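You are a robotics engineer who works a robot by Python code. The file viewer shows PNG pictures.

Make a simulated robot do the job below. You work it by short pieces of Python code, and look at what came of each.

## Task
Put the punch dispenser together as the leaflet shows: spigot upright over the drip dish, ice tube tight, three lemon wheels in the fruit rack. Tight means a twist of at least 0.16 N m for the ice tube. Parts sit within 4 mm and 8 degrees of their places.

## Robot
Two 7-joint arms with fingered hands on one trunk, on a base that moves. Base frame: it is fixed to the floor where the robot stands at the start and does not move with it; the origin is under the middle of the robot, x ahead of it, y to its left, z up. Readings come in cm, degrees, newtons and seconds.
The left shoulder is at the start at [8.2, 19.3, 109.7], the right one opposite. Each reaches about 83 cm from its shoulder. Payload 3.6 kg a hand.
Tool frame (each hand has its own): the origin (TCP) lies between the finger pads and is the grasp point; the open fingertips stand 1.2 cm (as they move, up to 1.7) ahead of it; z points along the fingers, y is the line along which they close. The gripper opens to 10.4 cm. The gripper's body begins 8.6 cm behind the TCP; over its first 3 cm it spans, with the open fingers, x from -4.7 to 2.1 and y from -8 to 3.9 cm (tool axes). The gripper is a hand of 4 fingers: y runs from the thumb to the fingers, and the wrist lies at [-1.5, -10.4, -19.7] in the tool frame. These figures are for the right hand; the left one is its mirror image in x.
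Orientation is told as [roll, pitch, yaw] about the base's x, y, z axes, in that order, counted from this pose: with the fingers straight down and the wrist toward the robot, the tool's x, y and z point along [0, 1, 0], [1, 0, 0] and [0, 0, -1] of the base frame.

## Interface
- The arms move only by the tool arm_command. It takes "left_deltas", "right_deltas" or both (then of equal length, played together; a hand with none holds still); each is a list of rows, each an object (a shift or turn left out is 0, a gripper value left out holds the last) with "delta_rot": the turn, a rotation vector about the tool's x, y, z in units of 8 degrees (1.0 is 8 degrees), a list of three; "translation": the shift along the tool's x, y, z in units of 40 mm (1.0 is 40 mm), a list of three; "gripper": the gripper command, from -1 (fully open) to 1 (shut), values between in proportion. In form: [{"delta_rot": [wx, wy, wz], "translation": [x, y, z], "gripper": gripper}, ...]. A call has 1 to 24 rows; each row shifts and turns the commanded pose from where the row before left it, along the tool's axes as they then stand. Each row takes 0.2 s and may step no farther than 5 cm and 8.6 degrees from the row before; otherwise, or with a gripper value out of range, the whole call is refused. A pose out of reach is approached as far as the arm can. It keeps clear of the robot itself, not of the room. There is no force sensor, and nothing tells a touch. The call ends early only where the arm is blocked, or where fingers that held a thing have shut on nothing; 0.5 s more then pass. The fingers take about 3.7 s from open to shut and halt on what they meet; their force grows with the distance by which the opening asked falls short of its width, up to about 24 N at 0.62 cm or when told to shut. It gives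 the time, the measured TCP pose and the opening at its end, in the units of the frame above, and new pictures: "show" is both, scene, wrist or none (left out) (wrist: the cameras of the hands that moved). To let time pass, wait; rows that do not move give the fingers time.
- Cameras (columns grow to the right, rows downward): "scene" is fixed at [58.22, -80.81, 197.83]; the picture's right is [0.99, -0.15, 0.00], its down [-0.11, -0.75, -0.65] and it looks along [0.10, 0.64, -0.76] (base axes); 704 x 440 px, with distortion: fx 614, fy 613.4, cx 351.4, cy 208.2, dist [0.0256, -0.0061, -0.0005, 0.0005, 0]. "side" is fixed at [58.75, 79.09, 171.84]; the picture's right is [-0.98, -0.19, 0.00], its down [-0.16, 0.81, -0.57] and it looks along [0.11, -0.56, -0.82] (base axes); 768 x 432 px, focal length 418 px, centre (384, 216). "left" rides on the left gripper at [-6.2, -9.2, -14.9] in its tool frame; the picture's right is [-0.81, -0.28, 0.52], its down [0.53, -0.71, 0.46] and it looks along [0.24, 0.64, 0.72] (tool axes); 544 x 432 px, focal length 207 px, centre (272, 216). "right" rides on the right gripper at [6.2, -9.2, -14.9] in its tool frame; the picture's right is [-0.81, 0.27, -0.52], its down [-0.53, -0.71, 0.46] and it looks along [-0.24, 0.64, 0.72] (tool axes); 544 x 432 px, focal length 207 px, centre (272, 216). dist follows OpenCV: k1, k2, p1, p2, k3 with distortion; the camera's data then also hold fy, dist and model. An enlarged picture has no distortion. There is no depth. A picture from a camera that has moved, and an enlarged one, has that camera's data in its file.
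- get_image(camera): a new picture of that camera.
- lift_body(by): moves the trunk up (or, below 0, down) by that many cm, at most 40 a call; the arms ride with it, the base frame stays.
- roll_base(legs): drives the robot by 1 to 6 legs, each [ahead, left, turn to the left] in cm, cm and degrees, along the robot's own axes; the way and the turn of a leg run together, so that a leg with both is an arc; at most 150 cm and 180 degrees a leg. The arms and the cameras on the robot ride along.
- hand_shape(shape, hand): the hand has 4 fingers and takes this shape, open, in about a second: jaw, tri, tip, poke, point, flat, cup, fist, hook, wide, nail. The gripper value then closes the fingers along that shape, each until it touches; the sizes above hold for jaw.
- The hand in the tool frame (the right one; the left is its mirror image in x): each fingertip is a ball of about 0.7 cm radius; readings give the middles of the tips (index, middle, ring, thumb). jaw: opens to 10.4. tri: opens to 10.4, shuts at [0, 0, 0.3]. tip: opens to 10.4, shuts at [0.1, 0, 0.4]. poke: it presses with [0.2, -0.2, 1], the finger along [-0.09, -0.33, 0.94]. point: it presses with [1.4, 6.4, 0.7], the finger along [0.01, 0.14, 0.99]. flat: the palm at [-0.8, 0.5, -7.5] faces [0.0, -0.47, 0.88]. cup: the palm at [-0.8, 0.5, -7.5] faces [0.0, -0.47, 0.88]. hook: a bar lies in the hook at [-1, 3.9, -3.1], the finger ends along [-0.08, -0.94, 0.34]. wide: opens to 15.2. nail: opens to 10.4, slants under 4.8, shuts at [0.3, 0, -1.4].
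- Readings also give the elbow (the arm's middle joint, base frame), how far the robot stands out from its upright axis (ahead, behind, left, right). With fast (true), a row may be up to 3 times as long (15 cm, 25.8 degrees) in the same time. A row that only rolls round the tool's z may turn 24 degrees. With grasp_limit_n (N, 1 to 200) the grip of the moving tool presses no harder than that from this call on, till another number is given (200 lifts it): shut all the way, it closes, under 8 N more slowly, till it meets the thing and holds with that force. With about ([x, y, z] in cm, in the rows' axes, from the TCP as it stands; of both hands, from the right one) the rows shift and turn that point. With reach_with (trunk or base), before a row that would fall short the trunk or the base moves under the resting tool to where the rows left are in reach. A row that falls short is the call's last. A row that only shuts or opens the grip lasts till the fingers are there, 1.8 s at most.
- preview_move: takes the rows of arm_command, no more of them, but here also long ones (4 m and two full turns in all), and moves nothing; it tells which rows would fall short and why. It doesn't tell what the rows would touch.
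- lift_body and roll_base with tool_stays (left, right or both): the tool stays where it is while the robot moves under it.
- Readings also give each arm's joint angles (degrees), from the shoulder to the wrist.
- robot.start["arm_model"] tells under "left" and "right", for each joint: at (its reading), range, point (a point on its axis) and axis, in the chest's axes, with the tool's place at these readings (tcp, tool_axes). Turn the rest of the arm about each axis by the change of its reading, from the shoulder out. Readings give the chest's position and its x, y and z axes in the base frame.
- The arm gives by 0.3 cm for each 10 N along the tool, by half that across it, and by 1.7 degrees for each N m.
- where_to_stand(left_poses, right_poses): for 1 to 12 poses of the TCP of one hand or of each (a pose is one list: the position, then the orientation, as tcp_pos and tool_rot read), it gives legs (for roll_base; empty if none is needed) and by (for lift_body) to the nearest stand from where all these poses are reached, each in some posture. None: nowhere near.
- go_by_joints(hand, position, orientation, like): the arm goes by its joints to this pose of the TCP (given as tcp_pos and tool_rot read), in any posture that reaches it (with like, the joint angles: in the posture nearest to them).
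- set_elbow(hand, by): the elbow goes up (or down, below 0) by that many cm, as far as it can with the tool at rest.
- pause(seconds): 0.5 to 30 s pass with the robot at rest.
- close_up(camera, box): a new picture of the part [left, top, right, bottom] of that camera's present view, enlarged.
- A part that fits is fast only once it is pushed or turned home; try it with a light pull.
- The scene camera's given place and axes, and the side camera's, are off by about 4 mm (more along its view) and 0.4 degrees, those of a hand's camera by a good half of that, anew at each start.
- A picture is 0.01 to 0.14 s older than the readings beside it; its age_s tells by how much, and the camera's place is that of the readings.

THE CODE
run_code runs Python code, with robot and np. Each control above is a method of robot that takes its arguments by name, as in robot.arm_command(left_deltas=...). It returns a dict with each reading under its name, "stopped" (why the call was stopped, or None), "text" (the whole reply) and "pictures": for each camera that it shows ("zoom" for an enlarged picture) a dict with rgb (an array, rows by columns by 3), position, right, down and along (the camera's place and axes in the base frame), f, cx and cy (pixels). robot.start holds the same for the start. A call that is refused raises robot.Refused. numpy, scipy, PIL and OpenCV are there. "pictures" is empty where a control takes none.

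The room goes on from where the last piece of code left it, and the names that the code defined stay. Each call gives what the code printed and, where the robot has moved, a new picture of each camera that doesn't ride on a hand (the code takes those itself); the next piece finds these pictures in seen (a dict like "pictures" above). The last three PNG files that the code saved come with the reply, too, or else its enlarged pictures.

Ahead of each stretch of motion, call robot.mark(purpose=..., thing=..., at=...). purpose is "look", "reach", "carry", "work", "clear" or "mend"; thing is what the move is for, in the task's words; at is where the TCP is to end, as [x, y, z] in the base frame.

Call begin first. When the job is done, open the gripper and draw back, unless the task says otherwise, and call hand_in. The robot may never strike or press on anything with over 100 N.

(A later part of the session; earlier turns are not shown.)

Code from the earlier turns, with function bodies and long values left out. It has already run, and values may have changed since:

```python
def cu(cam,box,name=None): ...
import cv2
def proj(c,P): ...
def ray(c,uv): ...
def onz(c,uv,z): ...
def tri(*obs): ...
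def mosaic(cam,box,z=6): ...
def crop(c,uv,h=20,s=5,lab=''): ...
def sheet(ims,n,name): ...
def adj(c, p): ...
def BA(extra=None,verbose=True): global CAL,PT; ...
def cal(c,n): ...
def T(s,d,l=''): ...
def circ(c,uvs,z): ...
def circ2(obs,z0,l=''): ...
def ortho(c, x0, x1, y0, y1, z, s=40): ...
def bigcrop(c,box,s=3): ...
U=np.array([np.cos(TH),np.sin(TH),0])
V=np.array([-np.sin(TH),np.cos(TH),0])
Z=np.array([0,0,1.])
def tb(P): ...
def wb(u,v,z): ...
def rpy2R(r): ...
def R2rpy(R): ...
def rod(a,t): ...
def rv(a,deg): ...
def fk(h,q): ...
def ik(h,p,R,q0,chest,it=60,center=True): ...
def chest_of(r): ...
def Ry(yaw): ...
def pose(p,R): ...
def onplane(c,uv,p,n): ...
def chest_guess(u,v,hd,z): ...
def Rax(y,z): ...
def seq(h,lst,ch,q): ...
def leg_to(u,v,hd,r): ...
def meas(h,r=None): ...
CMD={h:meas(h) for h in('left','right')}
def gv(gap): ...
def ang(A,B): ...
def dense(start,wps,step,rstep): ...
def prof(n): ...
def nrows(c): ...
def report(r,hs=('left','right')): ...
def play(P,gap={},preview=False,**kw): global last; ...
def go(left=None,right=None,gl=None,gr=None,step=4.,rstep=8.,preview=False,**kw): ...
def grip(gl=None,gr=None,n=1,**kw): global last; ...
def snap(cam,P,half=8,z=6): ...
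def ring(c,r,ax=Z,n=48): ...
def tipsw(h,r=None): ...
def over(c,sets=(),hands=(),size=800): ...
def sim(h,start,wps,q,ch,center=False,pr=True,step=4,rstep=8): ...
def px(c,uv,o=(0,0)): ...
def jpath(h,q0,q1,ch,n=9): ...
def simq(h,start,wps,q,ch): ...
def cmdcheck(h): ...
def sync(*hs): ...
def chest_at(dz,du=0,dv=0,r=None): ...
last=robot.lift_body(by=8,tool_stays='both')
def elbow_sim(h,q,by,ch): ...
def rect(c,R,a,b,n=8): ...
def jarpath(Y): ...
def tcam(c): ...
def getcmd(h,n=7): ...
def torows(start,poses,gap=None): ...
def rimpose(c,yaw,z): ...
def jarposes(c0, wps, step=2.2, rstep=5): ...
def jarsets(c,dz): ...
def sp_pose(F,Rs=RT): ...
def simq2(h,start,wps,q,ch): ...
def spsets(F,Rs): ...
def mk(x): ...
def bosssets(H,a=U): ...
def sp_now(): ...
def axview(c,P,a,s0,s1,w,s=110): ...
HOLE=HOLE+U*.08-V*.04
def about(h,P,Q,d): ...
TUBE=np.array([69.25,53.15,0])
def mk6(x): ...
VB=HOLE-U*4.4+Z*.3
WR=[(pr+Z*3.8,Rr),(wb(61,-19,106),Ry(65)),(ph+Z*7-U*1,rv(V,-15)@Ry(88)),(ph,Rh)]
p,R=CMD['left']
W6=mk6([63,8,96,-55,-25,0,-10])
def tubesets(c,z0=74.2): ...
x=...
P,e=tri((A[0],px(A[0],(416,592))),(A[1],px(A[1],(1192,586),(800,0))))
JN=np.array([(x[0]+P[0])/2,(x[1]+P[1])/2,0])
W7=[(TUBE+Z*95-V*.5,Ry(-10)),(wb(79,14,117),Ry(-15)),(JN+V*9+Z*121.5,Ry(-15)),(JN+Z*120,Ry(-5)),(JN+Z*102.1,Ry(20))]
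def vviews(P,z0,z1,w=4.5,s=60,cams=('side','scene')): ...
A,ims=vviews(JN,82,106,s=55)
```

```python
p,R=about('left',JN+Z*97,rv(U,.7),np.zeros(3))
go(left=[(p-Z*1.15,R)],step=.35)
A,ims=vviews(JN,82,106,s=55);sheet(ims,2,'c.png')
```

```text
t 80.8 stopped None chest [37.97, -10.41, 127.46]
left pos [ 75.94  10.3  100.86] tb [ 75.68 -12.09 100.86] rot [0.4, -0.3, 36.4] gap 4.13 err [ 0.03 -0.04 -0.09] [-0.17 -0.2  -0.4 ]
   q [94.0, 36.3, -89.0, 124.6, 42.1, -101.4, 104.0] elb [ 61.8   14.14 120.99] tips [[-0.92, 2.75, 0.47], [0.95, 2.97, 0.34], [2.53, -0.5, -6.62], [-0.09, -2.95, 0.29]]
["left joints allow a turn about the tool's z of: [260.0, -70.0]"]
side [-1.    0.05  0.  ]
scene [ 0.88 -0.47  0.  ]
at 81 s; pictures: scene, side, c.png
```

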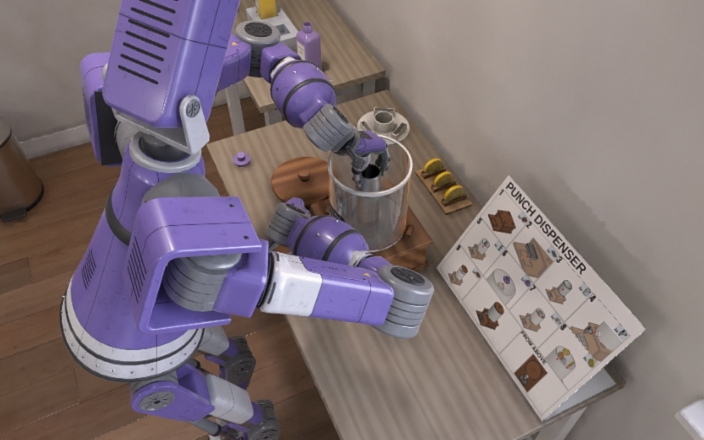

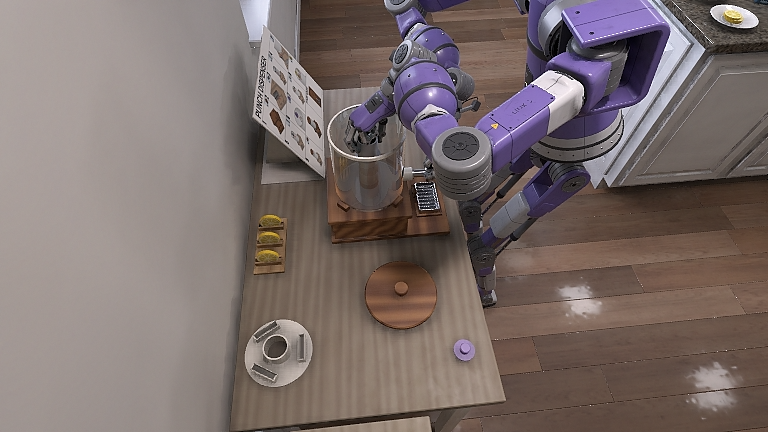

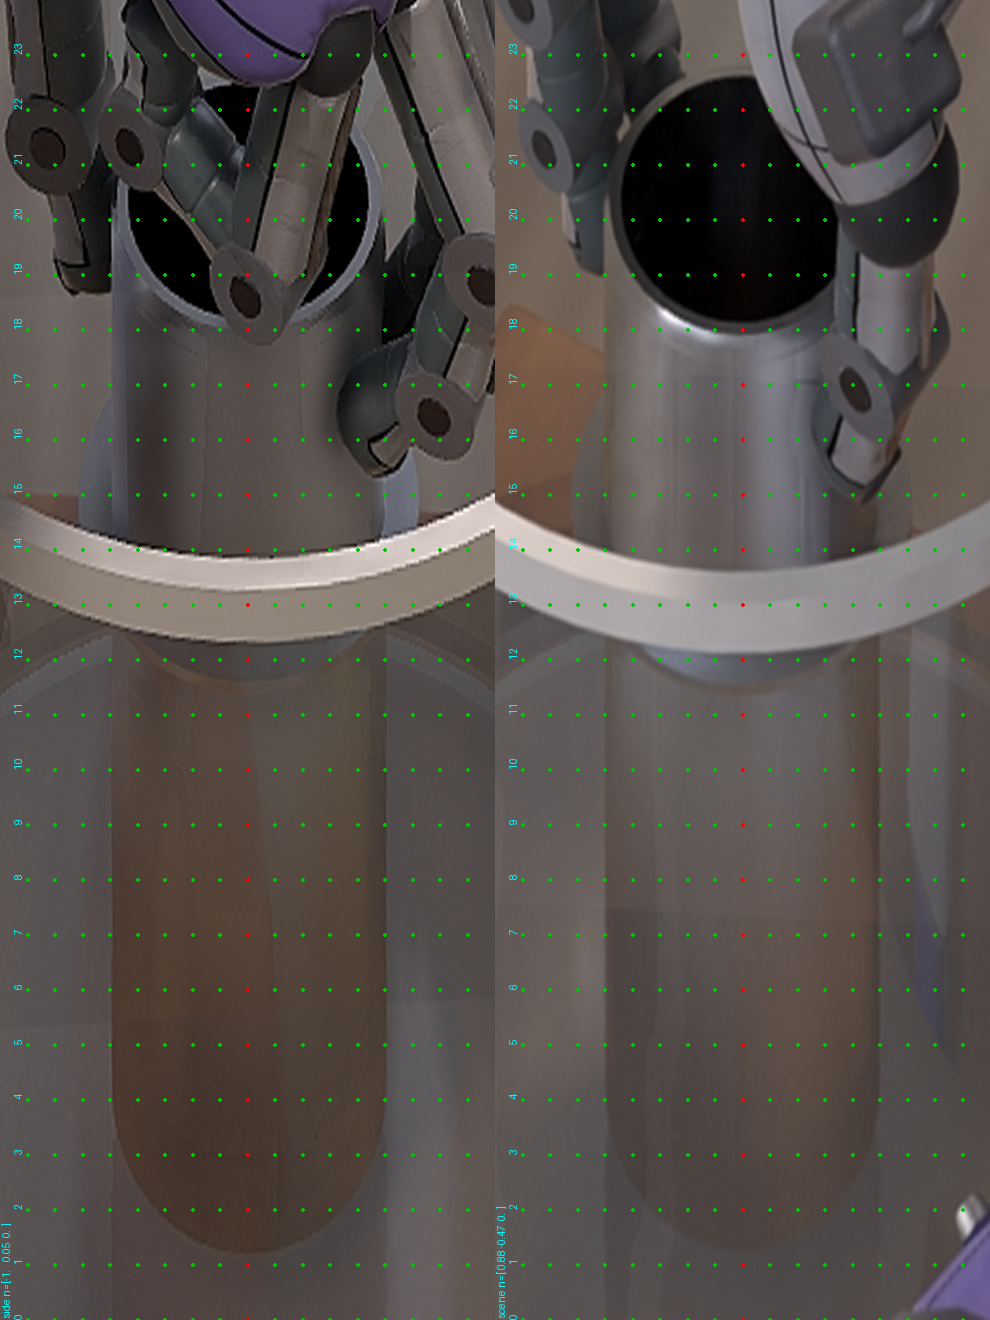

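```python
robot.mark(purpose='work',thing='ice tube',at=[float(JN[0].round(1)),float(JN[1].round(1)),100.3])
def screw(deg,dz,pre=0,per=12,**kw):
    n=int(np.ceil(abs(deg)/per))+1;c=CMD['left'][0]*[1,1,0]
    L=[about('left',c,np.eye(3),-Z*pre)] if pre else[]
    L+=[about('left',c,rv(Z,deg*a),-Z*(pre+dz*a)) for a in prof(n)]
    return play({'left':L},fast=True,**kw)
screw(-90,.2,pre=.3)
report(last,['right'])
A,ims=vviews(JN,82,106,s=55);sheet(ims,2,'c.png')
```

```text
t 83.1 stopped None chest [37.94, -10.38, 127.42]
left pos [ 75.89  10.36 100.68] tb [ 75.65 -12.02 100.68] rot [0.8, -0.4, -53.4] gap 4.33 err [-0.02  0.02  0.23] [-0.04 -0.21 -0.2 ]
   q [100.4, 53.0, -94.0, 111.8, 91.1, -46.2, -14.7] elb [ 56.36  21.5  124.39] tips [[-0.92, 2.75, 0.47], [0.83, 2.88, 0.29], [2.53, -0.5, -6.62], [-0.05, -2.89, 0.35]]
["left joints allow a turn about the tool's z of: [170.0, -160.0]"]
t 83.1 stopped None chest [37.94, -10.38, 127.42]
right pos [60.98  5.64 89.08] tb [ 60.01 -12.23  89.08] rot [-25.1, -0.3, 106.8] gap 1.94 err [0.11 0.02 0.06] [ 0.32 -0.01 -0.  ]
   q [82.5, 22.3, -112.1, 128.3, 12.5, -58.4, 29.2] elb [ 61.81 -49.62 113.61] tips [[0.79, 1.77, 0.39], [-1.01, 1.55, 0.4], [-2.57, -0.44, -6.63], [-0.03, -1.6, 0.24]]
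["left joints allow a turn about the tool's z of: [170.0, -160.0]"]
side [-1.    0.05  0.  ]
scene [ 0.88 -0.47  0.  ]
at 83 s; pictures: scene, side, c.png
```

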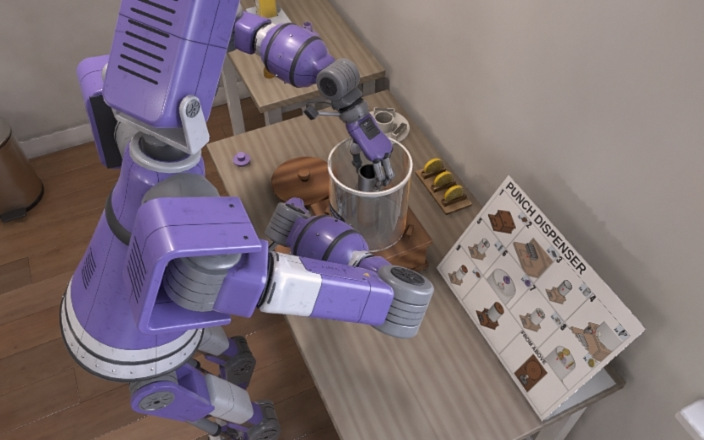

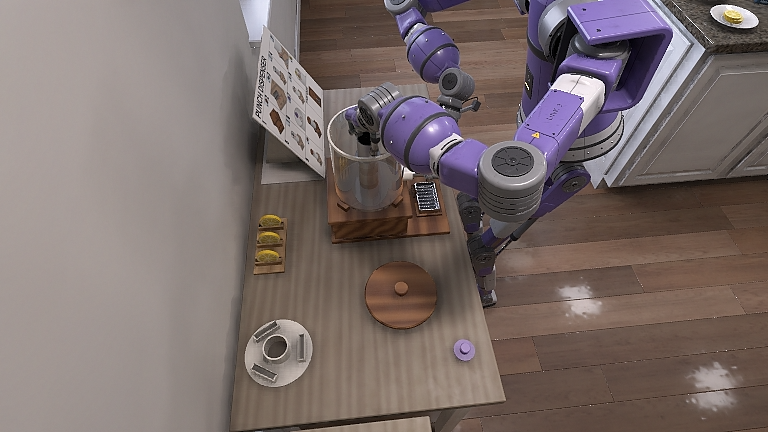

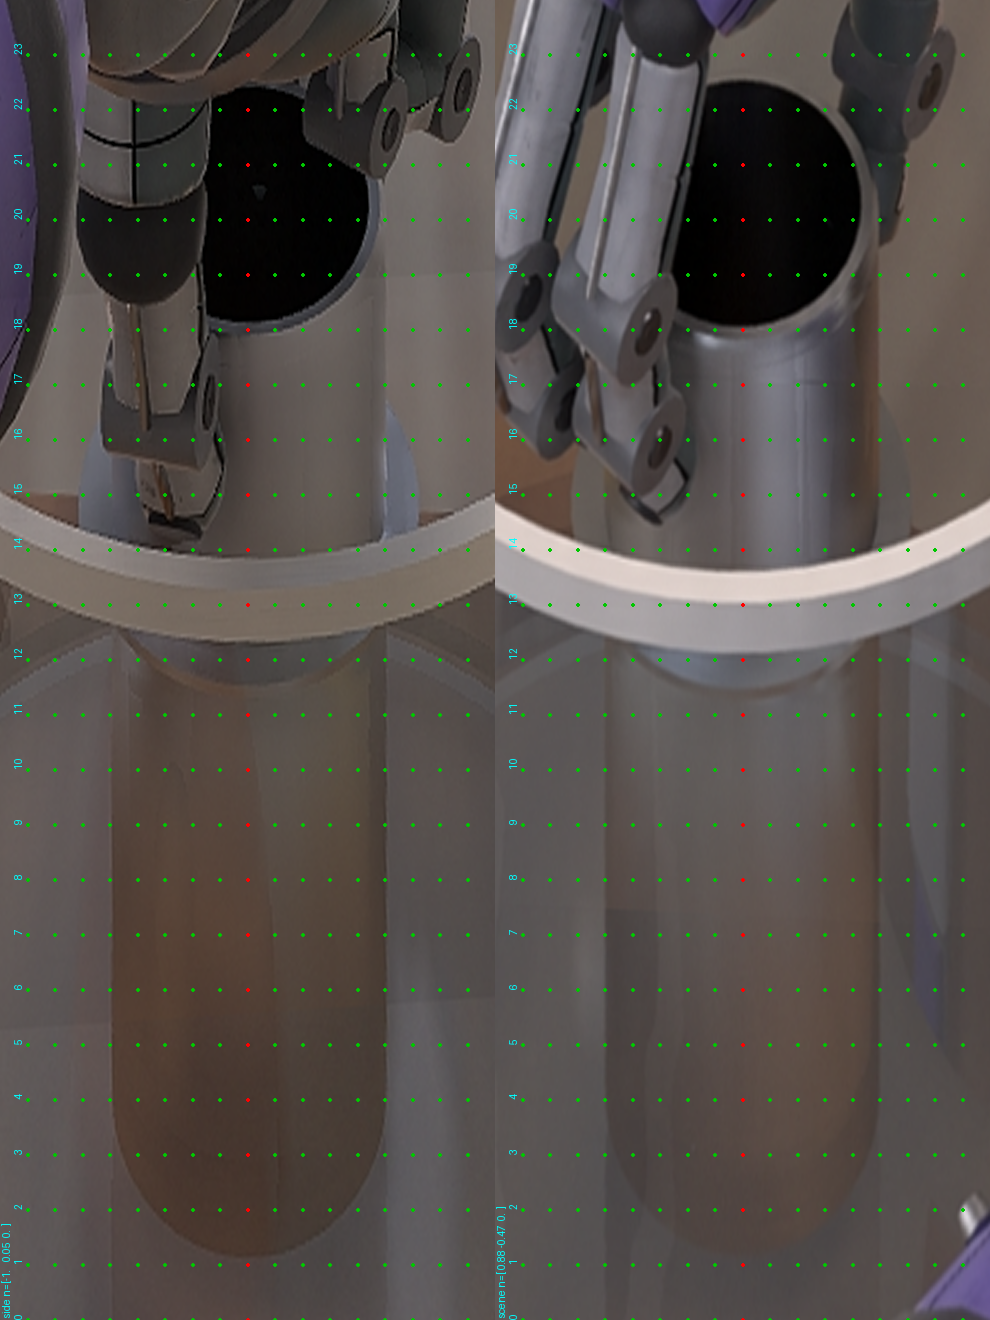

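```python
def prof_line(c,P,zs,w=.25):
    d=P-c['position'];n=np.cross(d,Z);n/=np.linalg.norm(n)
    Y,X=np.meshgrid(np.linspace(-w,w,11),zs,indexing='ij')
    uv=proj(c,P+X[...,None]*Z+Y[...,None]*n).astype(np.float32)
    return cv2.remap(c['rgb'].astype(np.float32),uv[...,0],uv[...,1],cv2.INTER_LINEAR).mean(0)
def edge(c,z0,z1):
    zs=np.arange(z0,z1,.005);v=prof_line(c,JN,zs)
    from scipy.ndimage import gaussian_filter1d as gf
    g=np.linalg.norm(gf(v,8,axis=0,order=1),axis=1);return round(float(zs[np.argmax(g)]),3)
def tube_h(A): return {c['cam']:(edge(c,82.2,83.6),edge(c,99.2,100.6),edge(c,103.3,104.9)) for c in A}
print(tube_h(A))
ch=chest_of(last)
_=sim('left',CMD['left'],[(JN+Z*100.4,Ry(a)) for a in(-130,-195,-110,-30,45)],last['left_joint angles'],ch,rstep=24)
go(left=[(JN+Z*100.4,Ry(a)) for a in(-130,-195,-110,-30,45)],rstep=16,preview=True)
screw(-120,.08,per=18)
A,ims=vviews(JN,82,106,s=55);sheet(ims,2,'c.png');print(tube_h(A))
```

```text
{'side': (83.13, 100.14, 104.405), 'scene': (83.17, 100.055, 104.525)}
[ 99  51 -93 106 102 -50 -33] e 0.0 m 38 tcp [ 76. -12. 100.] elb [ 57.  21. 124.] wr [ 75.  -1. 120.]
[ 98  45 -89  95 115 -64 -62] e 0.0 m 49 tcp [ 76. -12. 100.] elb [ 59.  18. 123.] wr [ 80.  -2. 120.]
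[ 98  37 -88  84 120 -80 -84] e 0.0 m 35 tcp [ 76. -12. 100.] elb [ 62.  15. 123.] wr [ 83.  -5. 120.]
[  99   29  -89   76  120  -94 -103] e 0.0 m 21 tcp [ 76. -12. 100.] elb [ 64.  11. 123.] wr [ 85.  -8. 120.]
[ 100   22  -91   70  116 -105 -121] e 0.0 m 10 tcp [ 76. -12. 100.] elb [ 65.   7. 123.] wr [ 86. -12. 120.]
[ 101   18  -94   70  111 -112 -138] e 0.0 m 3 tcp [ 76. -12. 100.] elb [ 66.   5. 124.] wr [ 85. -16. 120.]
[ 100   23  -91   71  116 -104 -120] e 0.0 m 11 tcp [ 76. -12. 100.] elb [ 65.   8. 123.] wr [ 86. -12. 120.]
[  98   30  -89   76  120  -93 -102] e 0.0 m 22 tcp [ 76. -12. 100.] elb [ 64.  11. 123.] wr [ 85.  -8. 120.]
[ 97  37 -88  85 120 -79 -83] e 0.0 m 36 tcp [ 76. -12. 100.] elb [ 62.  15. 123.] wr [ 83.  -4. 120.]
[ 97  45 -89  96 115 -64 -61] e 0.0 m 48 tcp [ 76. -12. 100.] elb [ 59.  18. 123.] wr [ 79.  -2. 120.]
[100  51 -94 106 102 -50 -32] e 0.0 m 38 tcp [ 76. -12. 100.] elb [ 57.  21. 124.] wr [ 75.  -1. 120.]
[103  54 -99 116  78 -44   9] e 0.0 m 28 tcp [ 76. -12. 100.] elb [ 56.  22. 125.] wr [ 71.  -2. 120.]
[102  53 -98 124  54 -54  48] e 0.0 m 20 tcp [ 76. -12. 100.] elb [ 56.  21. 125.] wr [ 68.  -5. 120.]
[ 99  48 -95 127  43 -73  76] e 0.0 m 17 tcp [ 76. -12. 100.] elb [ 58.  19. 124.] wr [ 66.  -8. 120.]
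[ 97  40 -94 126  42 -92  98] e 0.0 m 18 tcp [ 76. -12. 100.] elb [ 61.  16. 122.] wr [ 65. -12. 120.]
[  95   32  -91  121   46 -108  118] e 0.0 m 7 tcp [ 76. -12. 100.] elb [ 63.  12. 121.] wr [ 66. -17. 120.]
[  94   28  -89  116   49 -115  127] e 0.0 m 0 tcp [ 76. -12. 100.] elb [ 64.  10. 120.] wr [ 67. -18. 120.]
24 rows: every row is in reach
left fingertips at the last pose, as now bent (base frame): [[78.0, 12.4, 100.0], [76.5, 13.3, 100.1], [73.4, 11.2, 107.0], [74.5, 7.8, 100.1]]
t 85.2 stopped None chest [37.82, -10.3, 127.47]
left pos [ 75.95  10.35 100.63] tb [ 75.7  -12.04 100.63] rot [0.6, -0.4, -173.3] gap 4.14 err [0.04 0.01 0.26] [ 0.04  0.17 -0.1 ]
   q [105.2, 17.9, -99.9, 69.1, 117.5, -107.5, -137.4] elb [ 65.77   5.33 125.51] tips [[-0.88, 2.77, 0.45], [0.78, 2.75, 0.44], [2.53, -0.5, -6.62], [0.01, -2.97, 0.24]]
["left joints allow a turn about the tool's z of: [50.0, -130.0]"]
side [-1.    0.05  0.  ]
scene [ 0.88 -0.47  0.  ]
{'side': (83.015, 100.035, 104.305), 'scene': (83.085, 99.7, 104.1)}
at 85 s; pictures: scene, side, c.png
```

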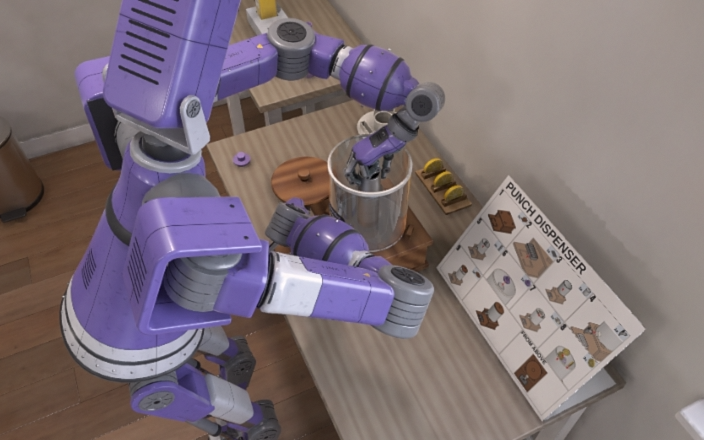

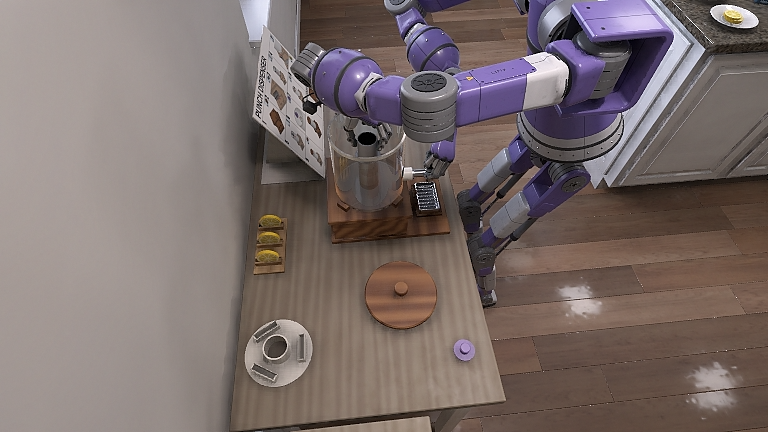

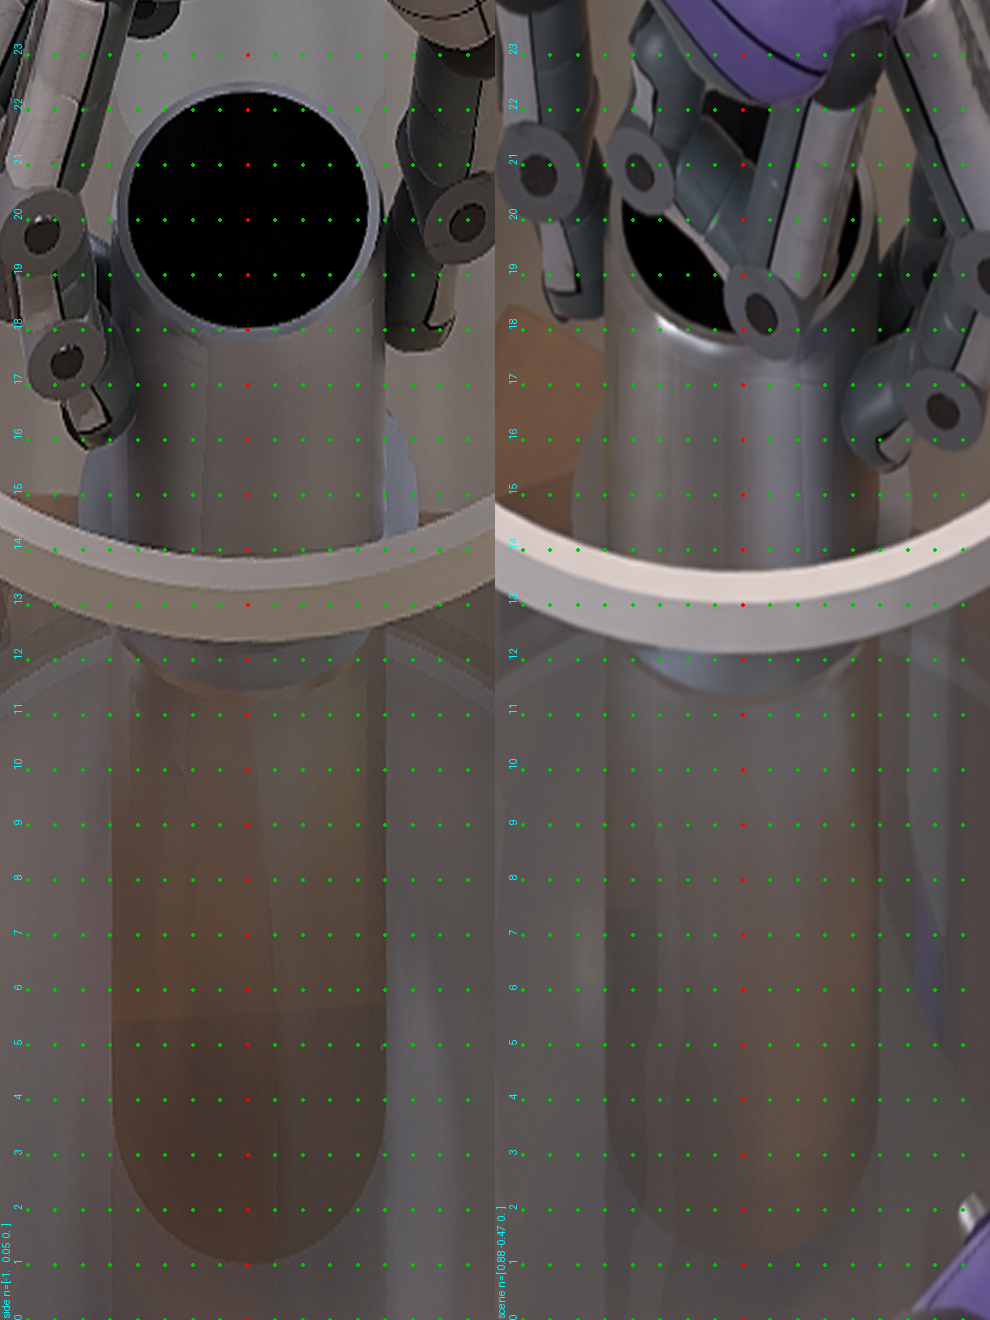

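```python
def stroke(back=230,fwd=230,per=23,**kw):
    global last
    c=CMD['left'][0]*[1,1,0]
    L1=[about('left',c,rv(Z,back*a),np.zeros(3)) for a in prof(int(np.ceil(back/23))+1)]
    L2=[about('left',c,rv(Z,back-fwd*a),-Z*a*fwd/1200) for a in prof(int(np.ceil(fwd/per))+1)]
    rows=[{'gripper':gv(5.8)}]+torows(CMD['left'],L1)+[{'gripper':gv(3.4)}]+torows(L1[-1],L2)
    for i in range(0,len(rows),24):
        last=robot.arm_command(left_deltas=rows[i:i+24],fast=True,**kw)
        if last['stopped']: break
    CMD['left']=L2[-1];report(last);return last['stopped'] is None and 'short' not in last['text']
hs=[tube_h(A)['side']]
for k in range(3):
    ok=stroke()
    A,ims=vviews(JN,82,106,s=55);hs.append(tube_h(A)['side']);print(hs[-1],np.array(hs[-1])-hs[-2])
    if not ok or np.median(np.array(hs[-2])-hs[-1])<.165: break
sheet(ims,2,'c.png')
```

```text
t 92.5 stopped None chest [37.82, -10.31, 127.49]
left pos [ 75.92  10.19 100.27] tb [ 75.62 -12.19 100.27] rot [1.2, -0.5, -173.6] gap 4.05 err [ 0.01 -0.15  0.09] [-0.57  0.2  -0.4 ]
   q [107.1, 17.3, -104.4, 68.8, 120.5, -104.8, -139.4] elb [ 66.24   4.87 126.07] tips [[-0.84, 2.97, 0.43], [0.82, 2.83, 0.45], [2.53, -0.44, -6.59], [0.1, -2.93, 0.35]]
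right pos [60.97  5.65 89.09] tb [ 60.   -12.21  89.09] rot [-24.9, -0.2, 106.9] gap 2.01 err [0.1  0.03 0.07] [0.16 0.15 0.1 ]
   q [82.5, 22.3, -112.1, 128.3, 12.5, -58.5, 29.2] elb [ 61.81 -49.62 113.61] tips [[0.81, 1.8, 0.45], [-0.89, 1.52, 0.3], [-2.57, -0.44, -6.63], [0.1, -1.56, 0.25]]
["left joints allow a turn about the tool's z of: [50.0, -120.0]"]
side [-1.    0.05  0.  ]
scene [ 0.88 -0.47  0.  ]
(82.915, 99.905, 104.185) [-0.1  -0.13 -0.12]
at 92 s; pictures: scene, side, c.png
```

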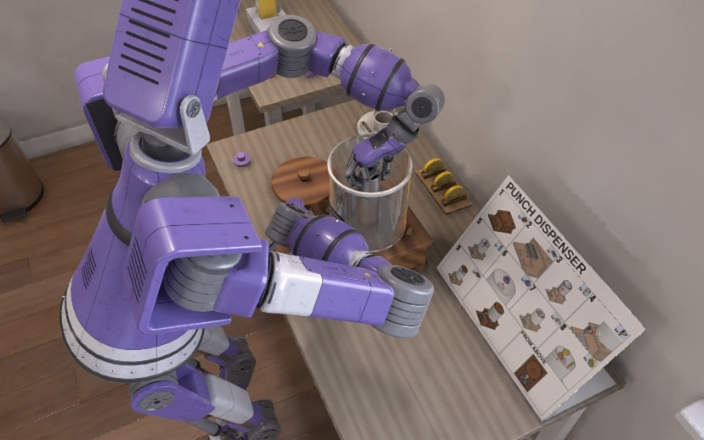

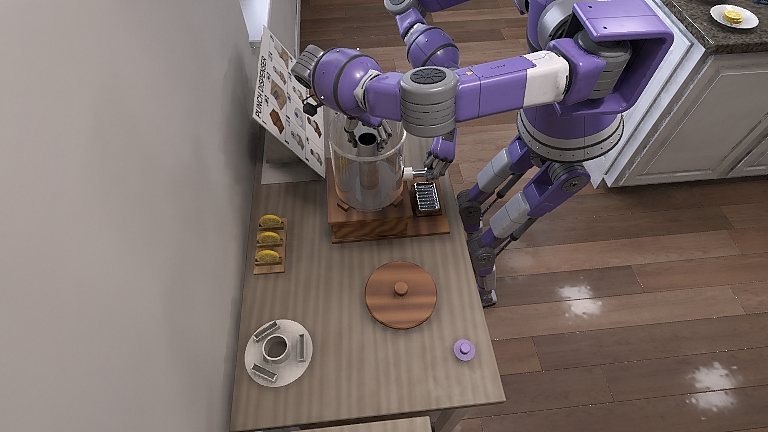

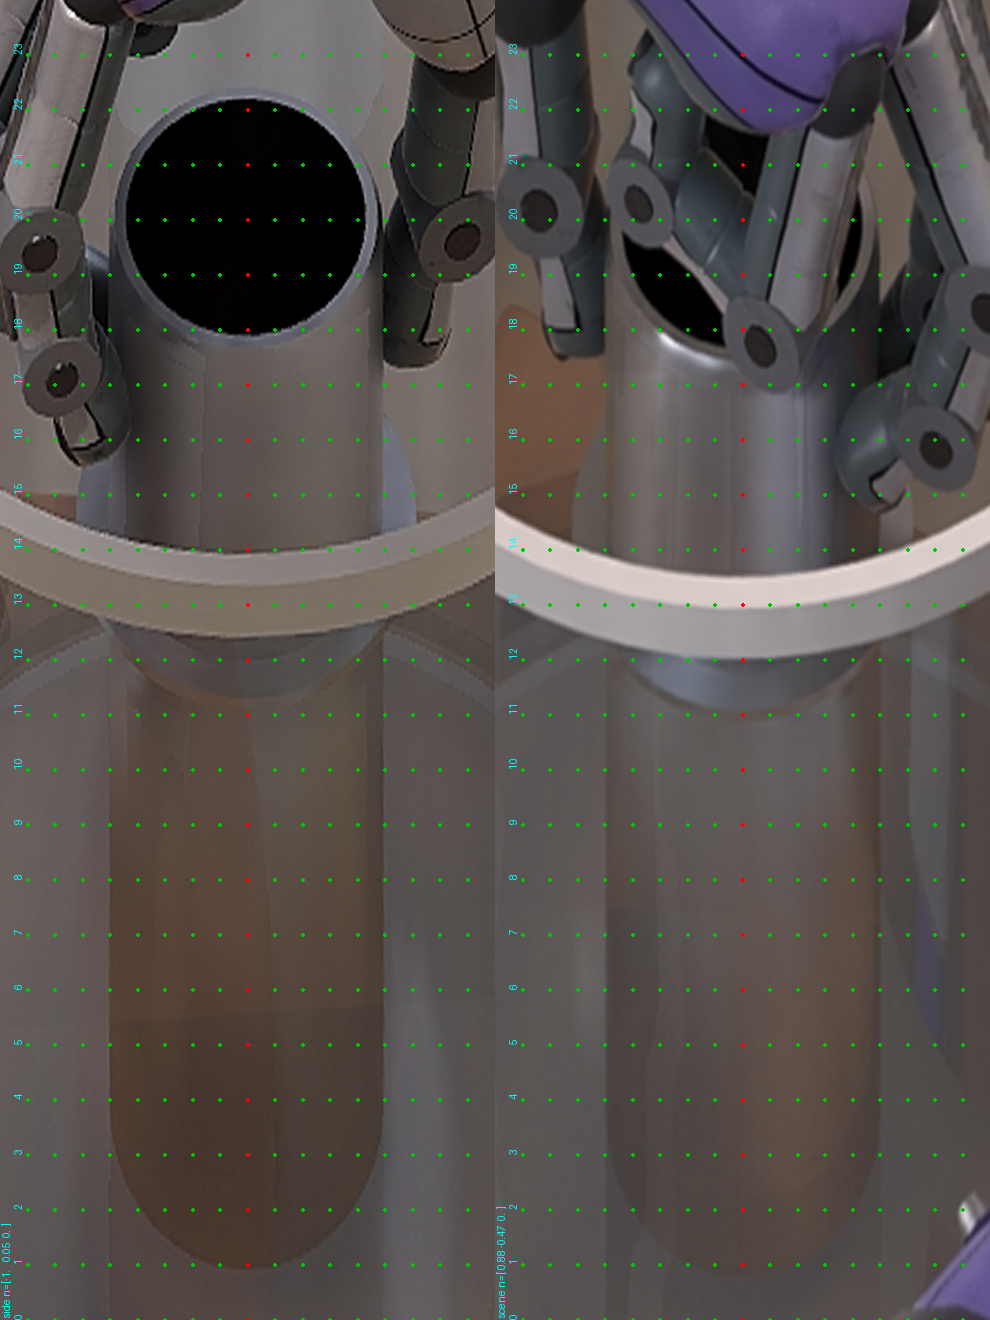

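```python
def rel_h(c):
    e=[edge(c,82.0,83.4),edge(c,99.1,100.3),edge(c,103.3,104.6)];r=edge(c,95.65,96.3);print(e,r);return np.array(e)-r
hs=[rel_h(A[0])]
for k in range(3):
    ok=stroke()
    A,ims=vviews(JN,82,106,s=55);hs.append(rel_h(A[0]));print(hs[-1]-hs[-2])
    if not ok or np.median(hs[-2]-hs[-1])<.165: break
sheet(ims,2,'c.png')
```

```text
[82.915, 99.905, 104.185] 95.92
t 99.8 stopped None chest [37.8, -10.33, 127.51]
left pos [ 75.87  10.35 100.13] tb [ 75.62 -12.02 100.13] rot [0.8, -0.2, -173.6] gap 4.27 err [-0.04  0.01  0.14] [-0.14 -0.06 -0.4 ]
   q [107.6, 17.3, -105.7, 69.4, 120.9, -103.8, -139.4] elb [ 65.91   5.04 126.41] tips [[-0.78, 2.81, 0.4], [0.96, 2.67, 0.35], [2.53, -0.44, -6.59], [0.11, -2.93, 0.3]]
right pos [61.01  5.62 89.09] tb [ 60.03 -12.25  89.09] rot [-25.1, -0.2, 106.7] gap 2.04 err [ 0.14 -0.    0.07] [ 0.22 -0.04 -0.1 ]
   q [82.4, 22.3, -112.1, 128.3, 12.4, -58.5, 29.2] elb [ 61.81 -49.62 113.61] tips [[0.92, 1.72, 0.43], [-0.89, 1.52, 0.3], [-2.57, -0.44, -6.63], [0.02, -1.49, 0.17]]
["left joints allow a turn about the tool's z of: [50.0, -120.0]"]
side [-1.    0.05  0.  ]
scene [ 0.88 -0.47  0.  ]
[82.63, 99.64, 103.935] 95.855
[-0.22 -0.2  -0.19]
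t 107.2 stopped None chest [37.84, -10.53, 127.32]
left pos [ 75.97   9.74 100.15] tb [ 75.54 -12.63 100.15] rot [1.6, -0.6, -172.9] gap 3.24 err [ 0.06 -0.6   0.36] [-0.98  0.24  0.31]
   q [107.7, 16.8, -105.9, 68.5, 122.2, -103.6, -139.5] elb [ 65.98   4.86 126.71] tips [[-0.74, 2.32, 0.39], [0.95, 2.42, 0.43], [2.54, -0.66, -5.64], [-0.08, -2.35, 0.31]]
right pos [60.97  5.62 89.3 ] tb [ 59.99 -12.24  89.3 ] rot [-25.5, -0.3, 106.7] gap 2.03 err [ 0.1  -0.    0.28] [ 0.43 -0.39 -0.1 ]
   q [82.9, 22.2, -111.8, 128.6, 12.6, -58.9, 29.2] elb [ 61.84 -49.42 113.65] tips [[0.79, 1.78, 0.43], [-0.89, 1.52, 0.3], [-2.57, -0.44, -6.63], [-0.17, -1.39, 0.27]]
["left joints allow a turn about the tool's z of: [50.0, -120.0]"]
side [-1.    0.05  0.  ]
scene [ 0.88 -0.47  0.  ]
[82.14, 99.15, 104.02] 96.215
[-0.85 -0.85 -0.28]
t 114.3 stopped None chest [37.89, -10.29, 127.32]
left pos [75.8  10.87 99.73] tb [ 75.71 -11.5   99.73] rot [0.5, -0.5, -172.8] gap 2.99 err [-0.11  0.53  0.13] [0.12 0.28 0.4 ]
   q [107.4, 17.4, -106.3, 68.5, 121.2, -104.0, -139.5] elb [ 65.99   4.65 126.51] tips [[-0.78, 2.12, 0.37], [0.73, 2.24, 0.34], [2.52, -0.66, -5.67], [-1.1, -1.78, 0.16]]
right pos [60.98  5.76 89.24] tb [ 60.04 -12.11  89.24] rot [-25.3, -0.1, 106.7] gap 2.02 err [0.11 0.14 0.22] [ 0.18 -0.26 -0.1 ]
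   q [82.6, 22.4, -112.0, 128.4, 12.5, -58.7, 29.2] elb [ 62.07 -49.29 113.59] tips [[0.84, 1.72, 0.41], [-0.82, 1.41, 0.18], [-2.57, -0.44, -6.63], [0.09, -1.6, 0.28]]
["left joints allow a turn about the tool's z of: [50.0, -120.0]"]
side [-1.    0.05  0.  ]
scene [ 0.88 -0.47  0.  ]
[82.84, 99.55, 104.3] 95.875
[1.04 0.74 0.62]
at 114 s; pictures: scene, side, c.png
```

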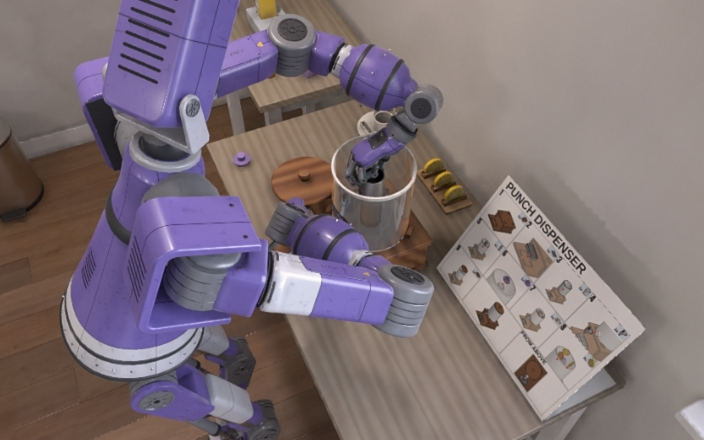

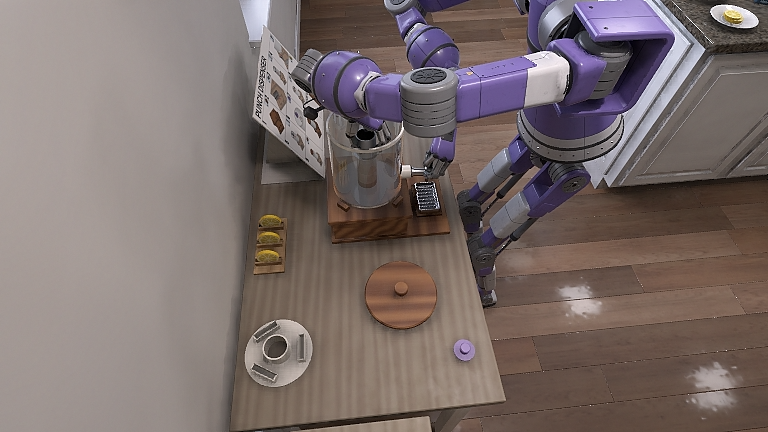

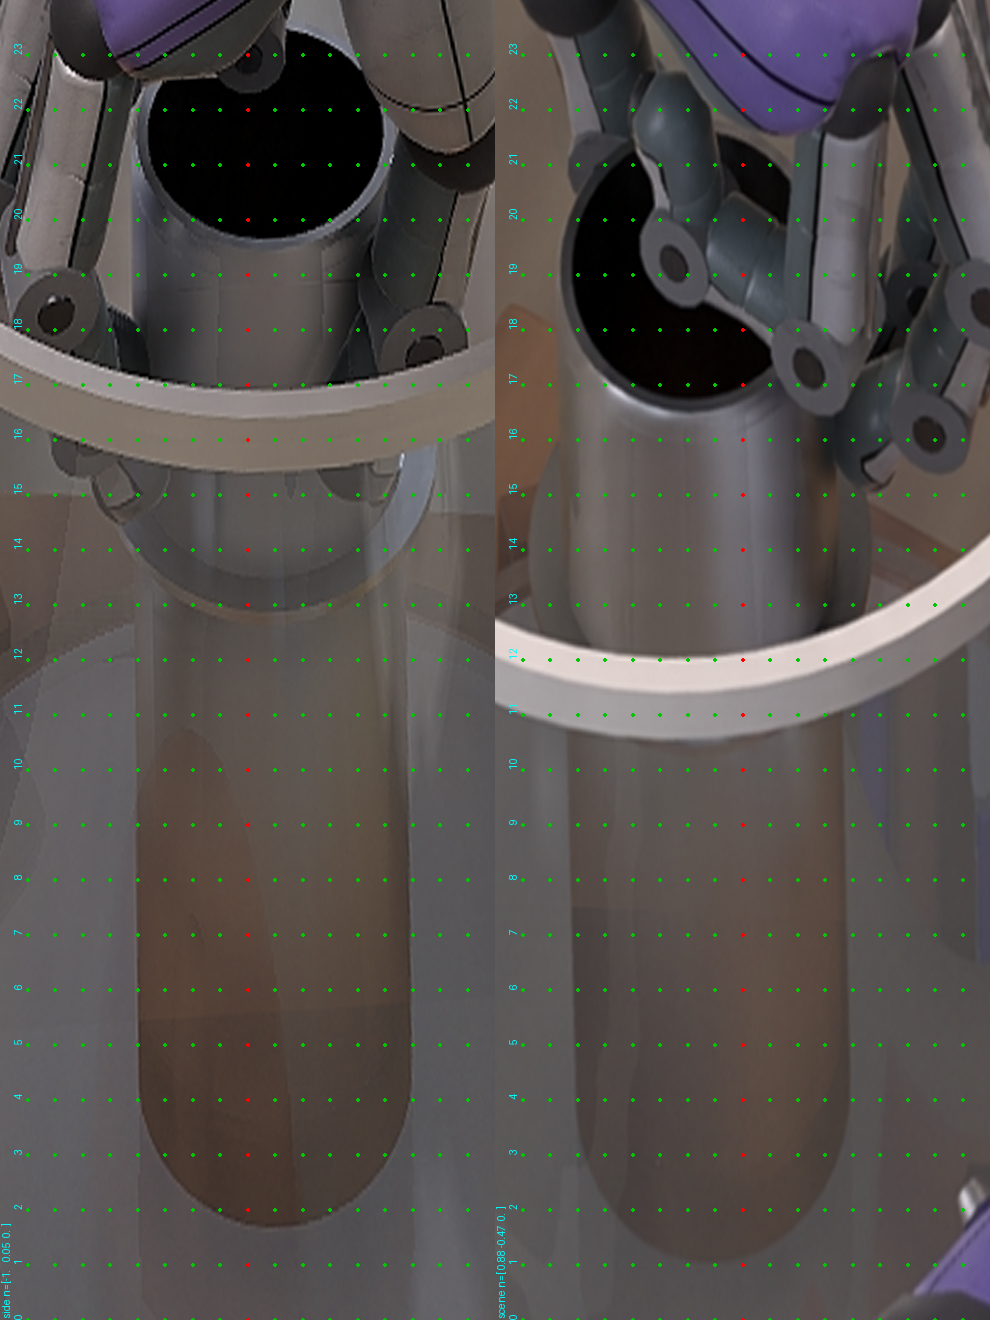

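```python
A=[snap('side',JN+Z*94-U*2,18),snap('scene',JN+Z*94,18),snap('right',JN+Z*92-U*8,22,4),snap('left',JN+Z*96,18,4)]
sheet([over(c,jarsets(JN,11.0)[:2]+tubesets(JN,85.6),size=1000) for c in A],2,'c.png')
```

```text
at 114 s; pictures: c.png
```

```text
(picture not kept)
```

```python
robot.mark(purpose='mend',thing='jar',at=[float(a) for a in CMD['left'][0].round(1)])
last=robot.arm_command(left_deltas=[{'gripper':gv(6.4)},{'translation':[0,0,0]}]);report(last)
A,ims=vviews(JN,82,106,s=55);print(rel_h(A[0])-hs[1]);sheet(ims,2,'d.png')
B=[snap('side',JN+Z*94-U*2,18),snap('scene',JN+Z*94,18),snap('side',HOLE-U*2,6),snap('right',HOLE-U*2,9,5)]
sheet([over(c,jarsets(JN,11.0)[:1]+jarsets(JN,10.8)[1:2]) for c in B],2,'c.png')
```

```text
t 115.4 stopped None chest [37.84, -10.26, 127.34]
left pos [75.91 10.34 99.69] tb [ 75.66 -12.04  99.69] rot [0.7, -0.6, -173.1] gap 6.43 err [-0.    0.    0.09] [-0.08  0.35  0.1 ]
   q [107.3, 16.9, -106.3, 68.3, 121.2, -103.8, -139.8] elb [ 65.93   4.93 126.46] tips [[-0.89, 3.95, 0.44], [0.92, 3.92, 0.43], [2.5, -0.58, -5.67], [-0.02, -4.06, 0.25]]
right pos [60.86  5.75 88.93] tb [ 59.92 -12.09  88.93] rot [-25.1, 0.0, 106.7] gap 1.9 err [-0.01  0.13 -0.09] [ 0.03 -0.1  -0.1 ]
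   q [82.5, 22.3, -112.1, 128.3, 12.5, -58.5, 29.2] elb [ 61.99 -49.43 113.65] tips [[1.0, 1.84, 0.37], [-0.93, 1.33, 0.35], [-2.57, -0.44, -6.63], [0.17, -1.55, 0.25]]
["left joints allow a turn about the tool's z of: [50.0, -120.0]"]
side [-1.    0.05  0.  ]
scene [ 0.88 -0.47  0.  ]
[83.165, 100.065, 104.295] 95.81
[0.58 0.47 0.41]
at 115 s; pictures: scene, side, d.png, c.png
```

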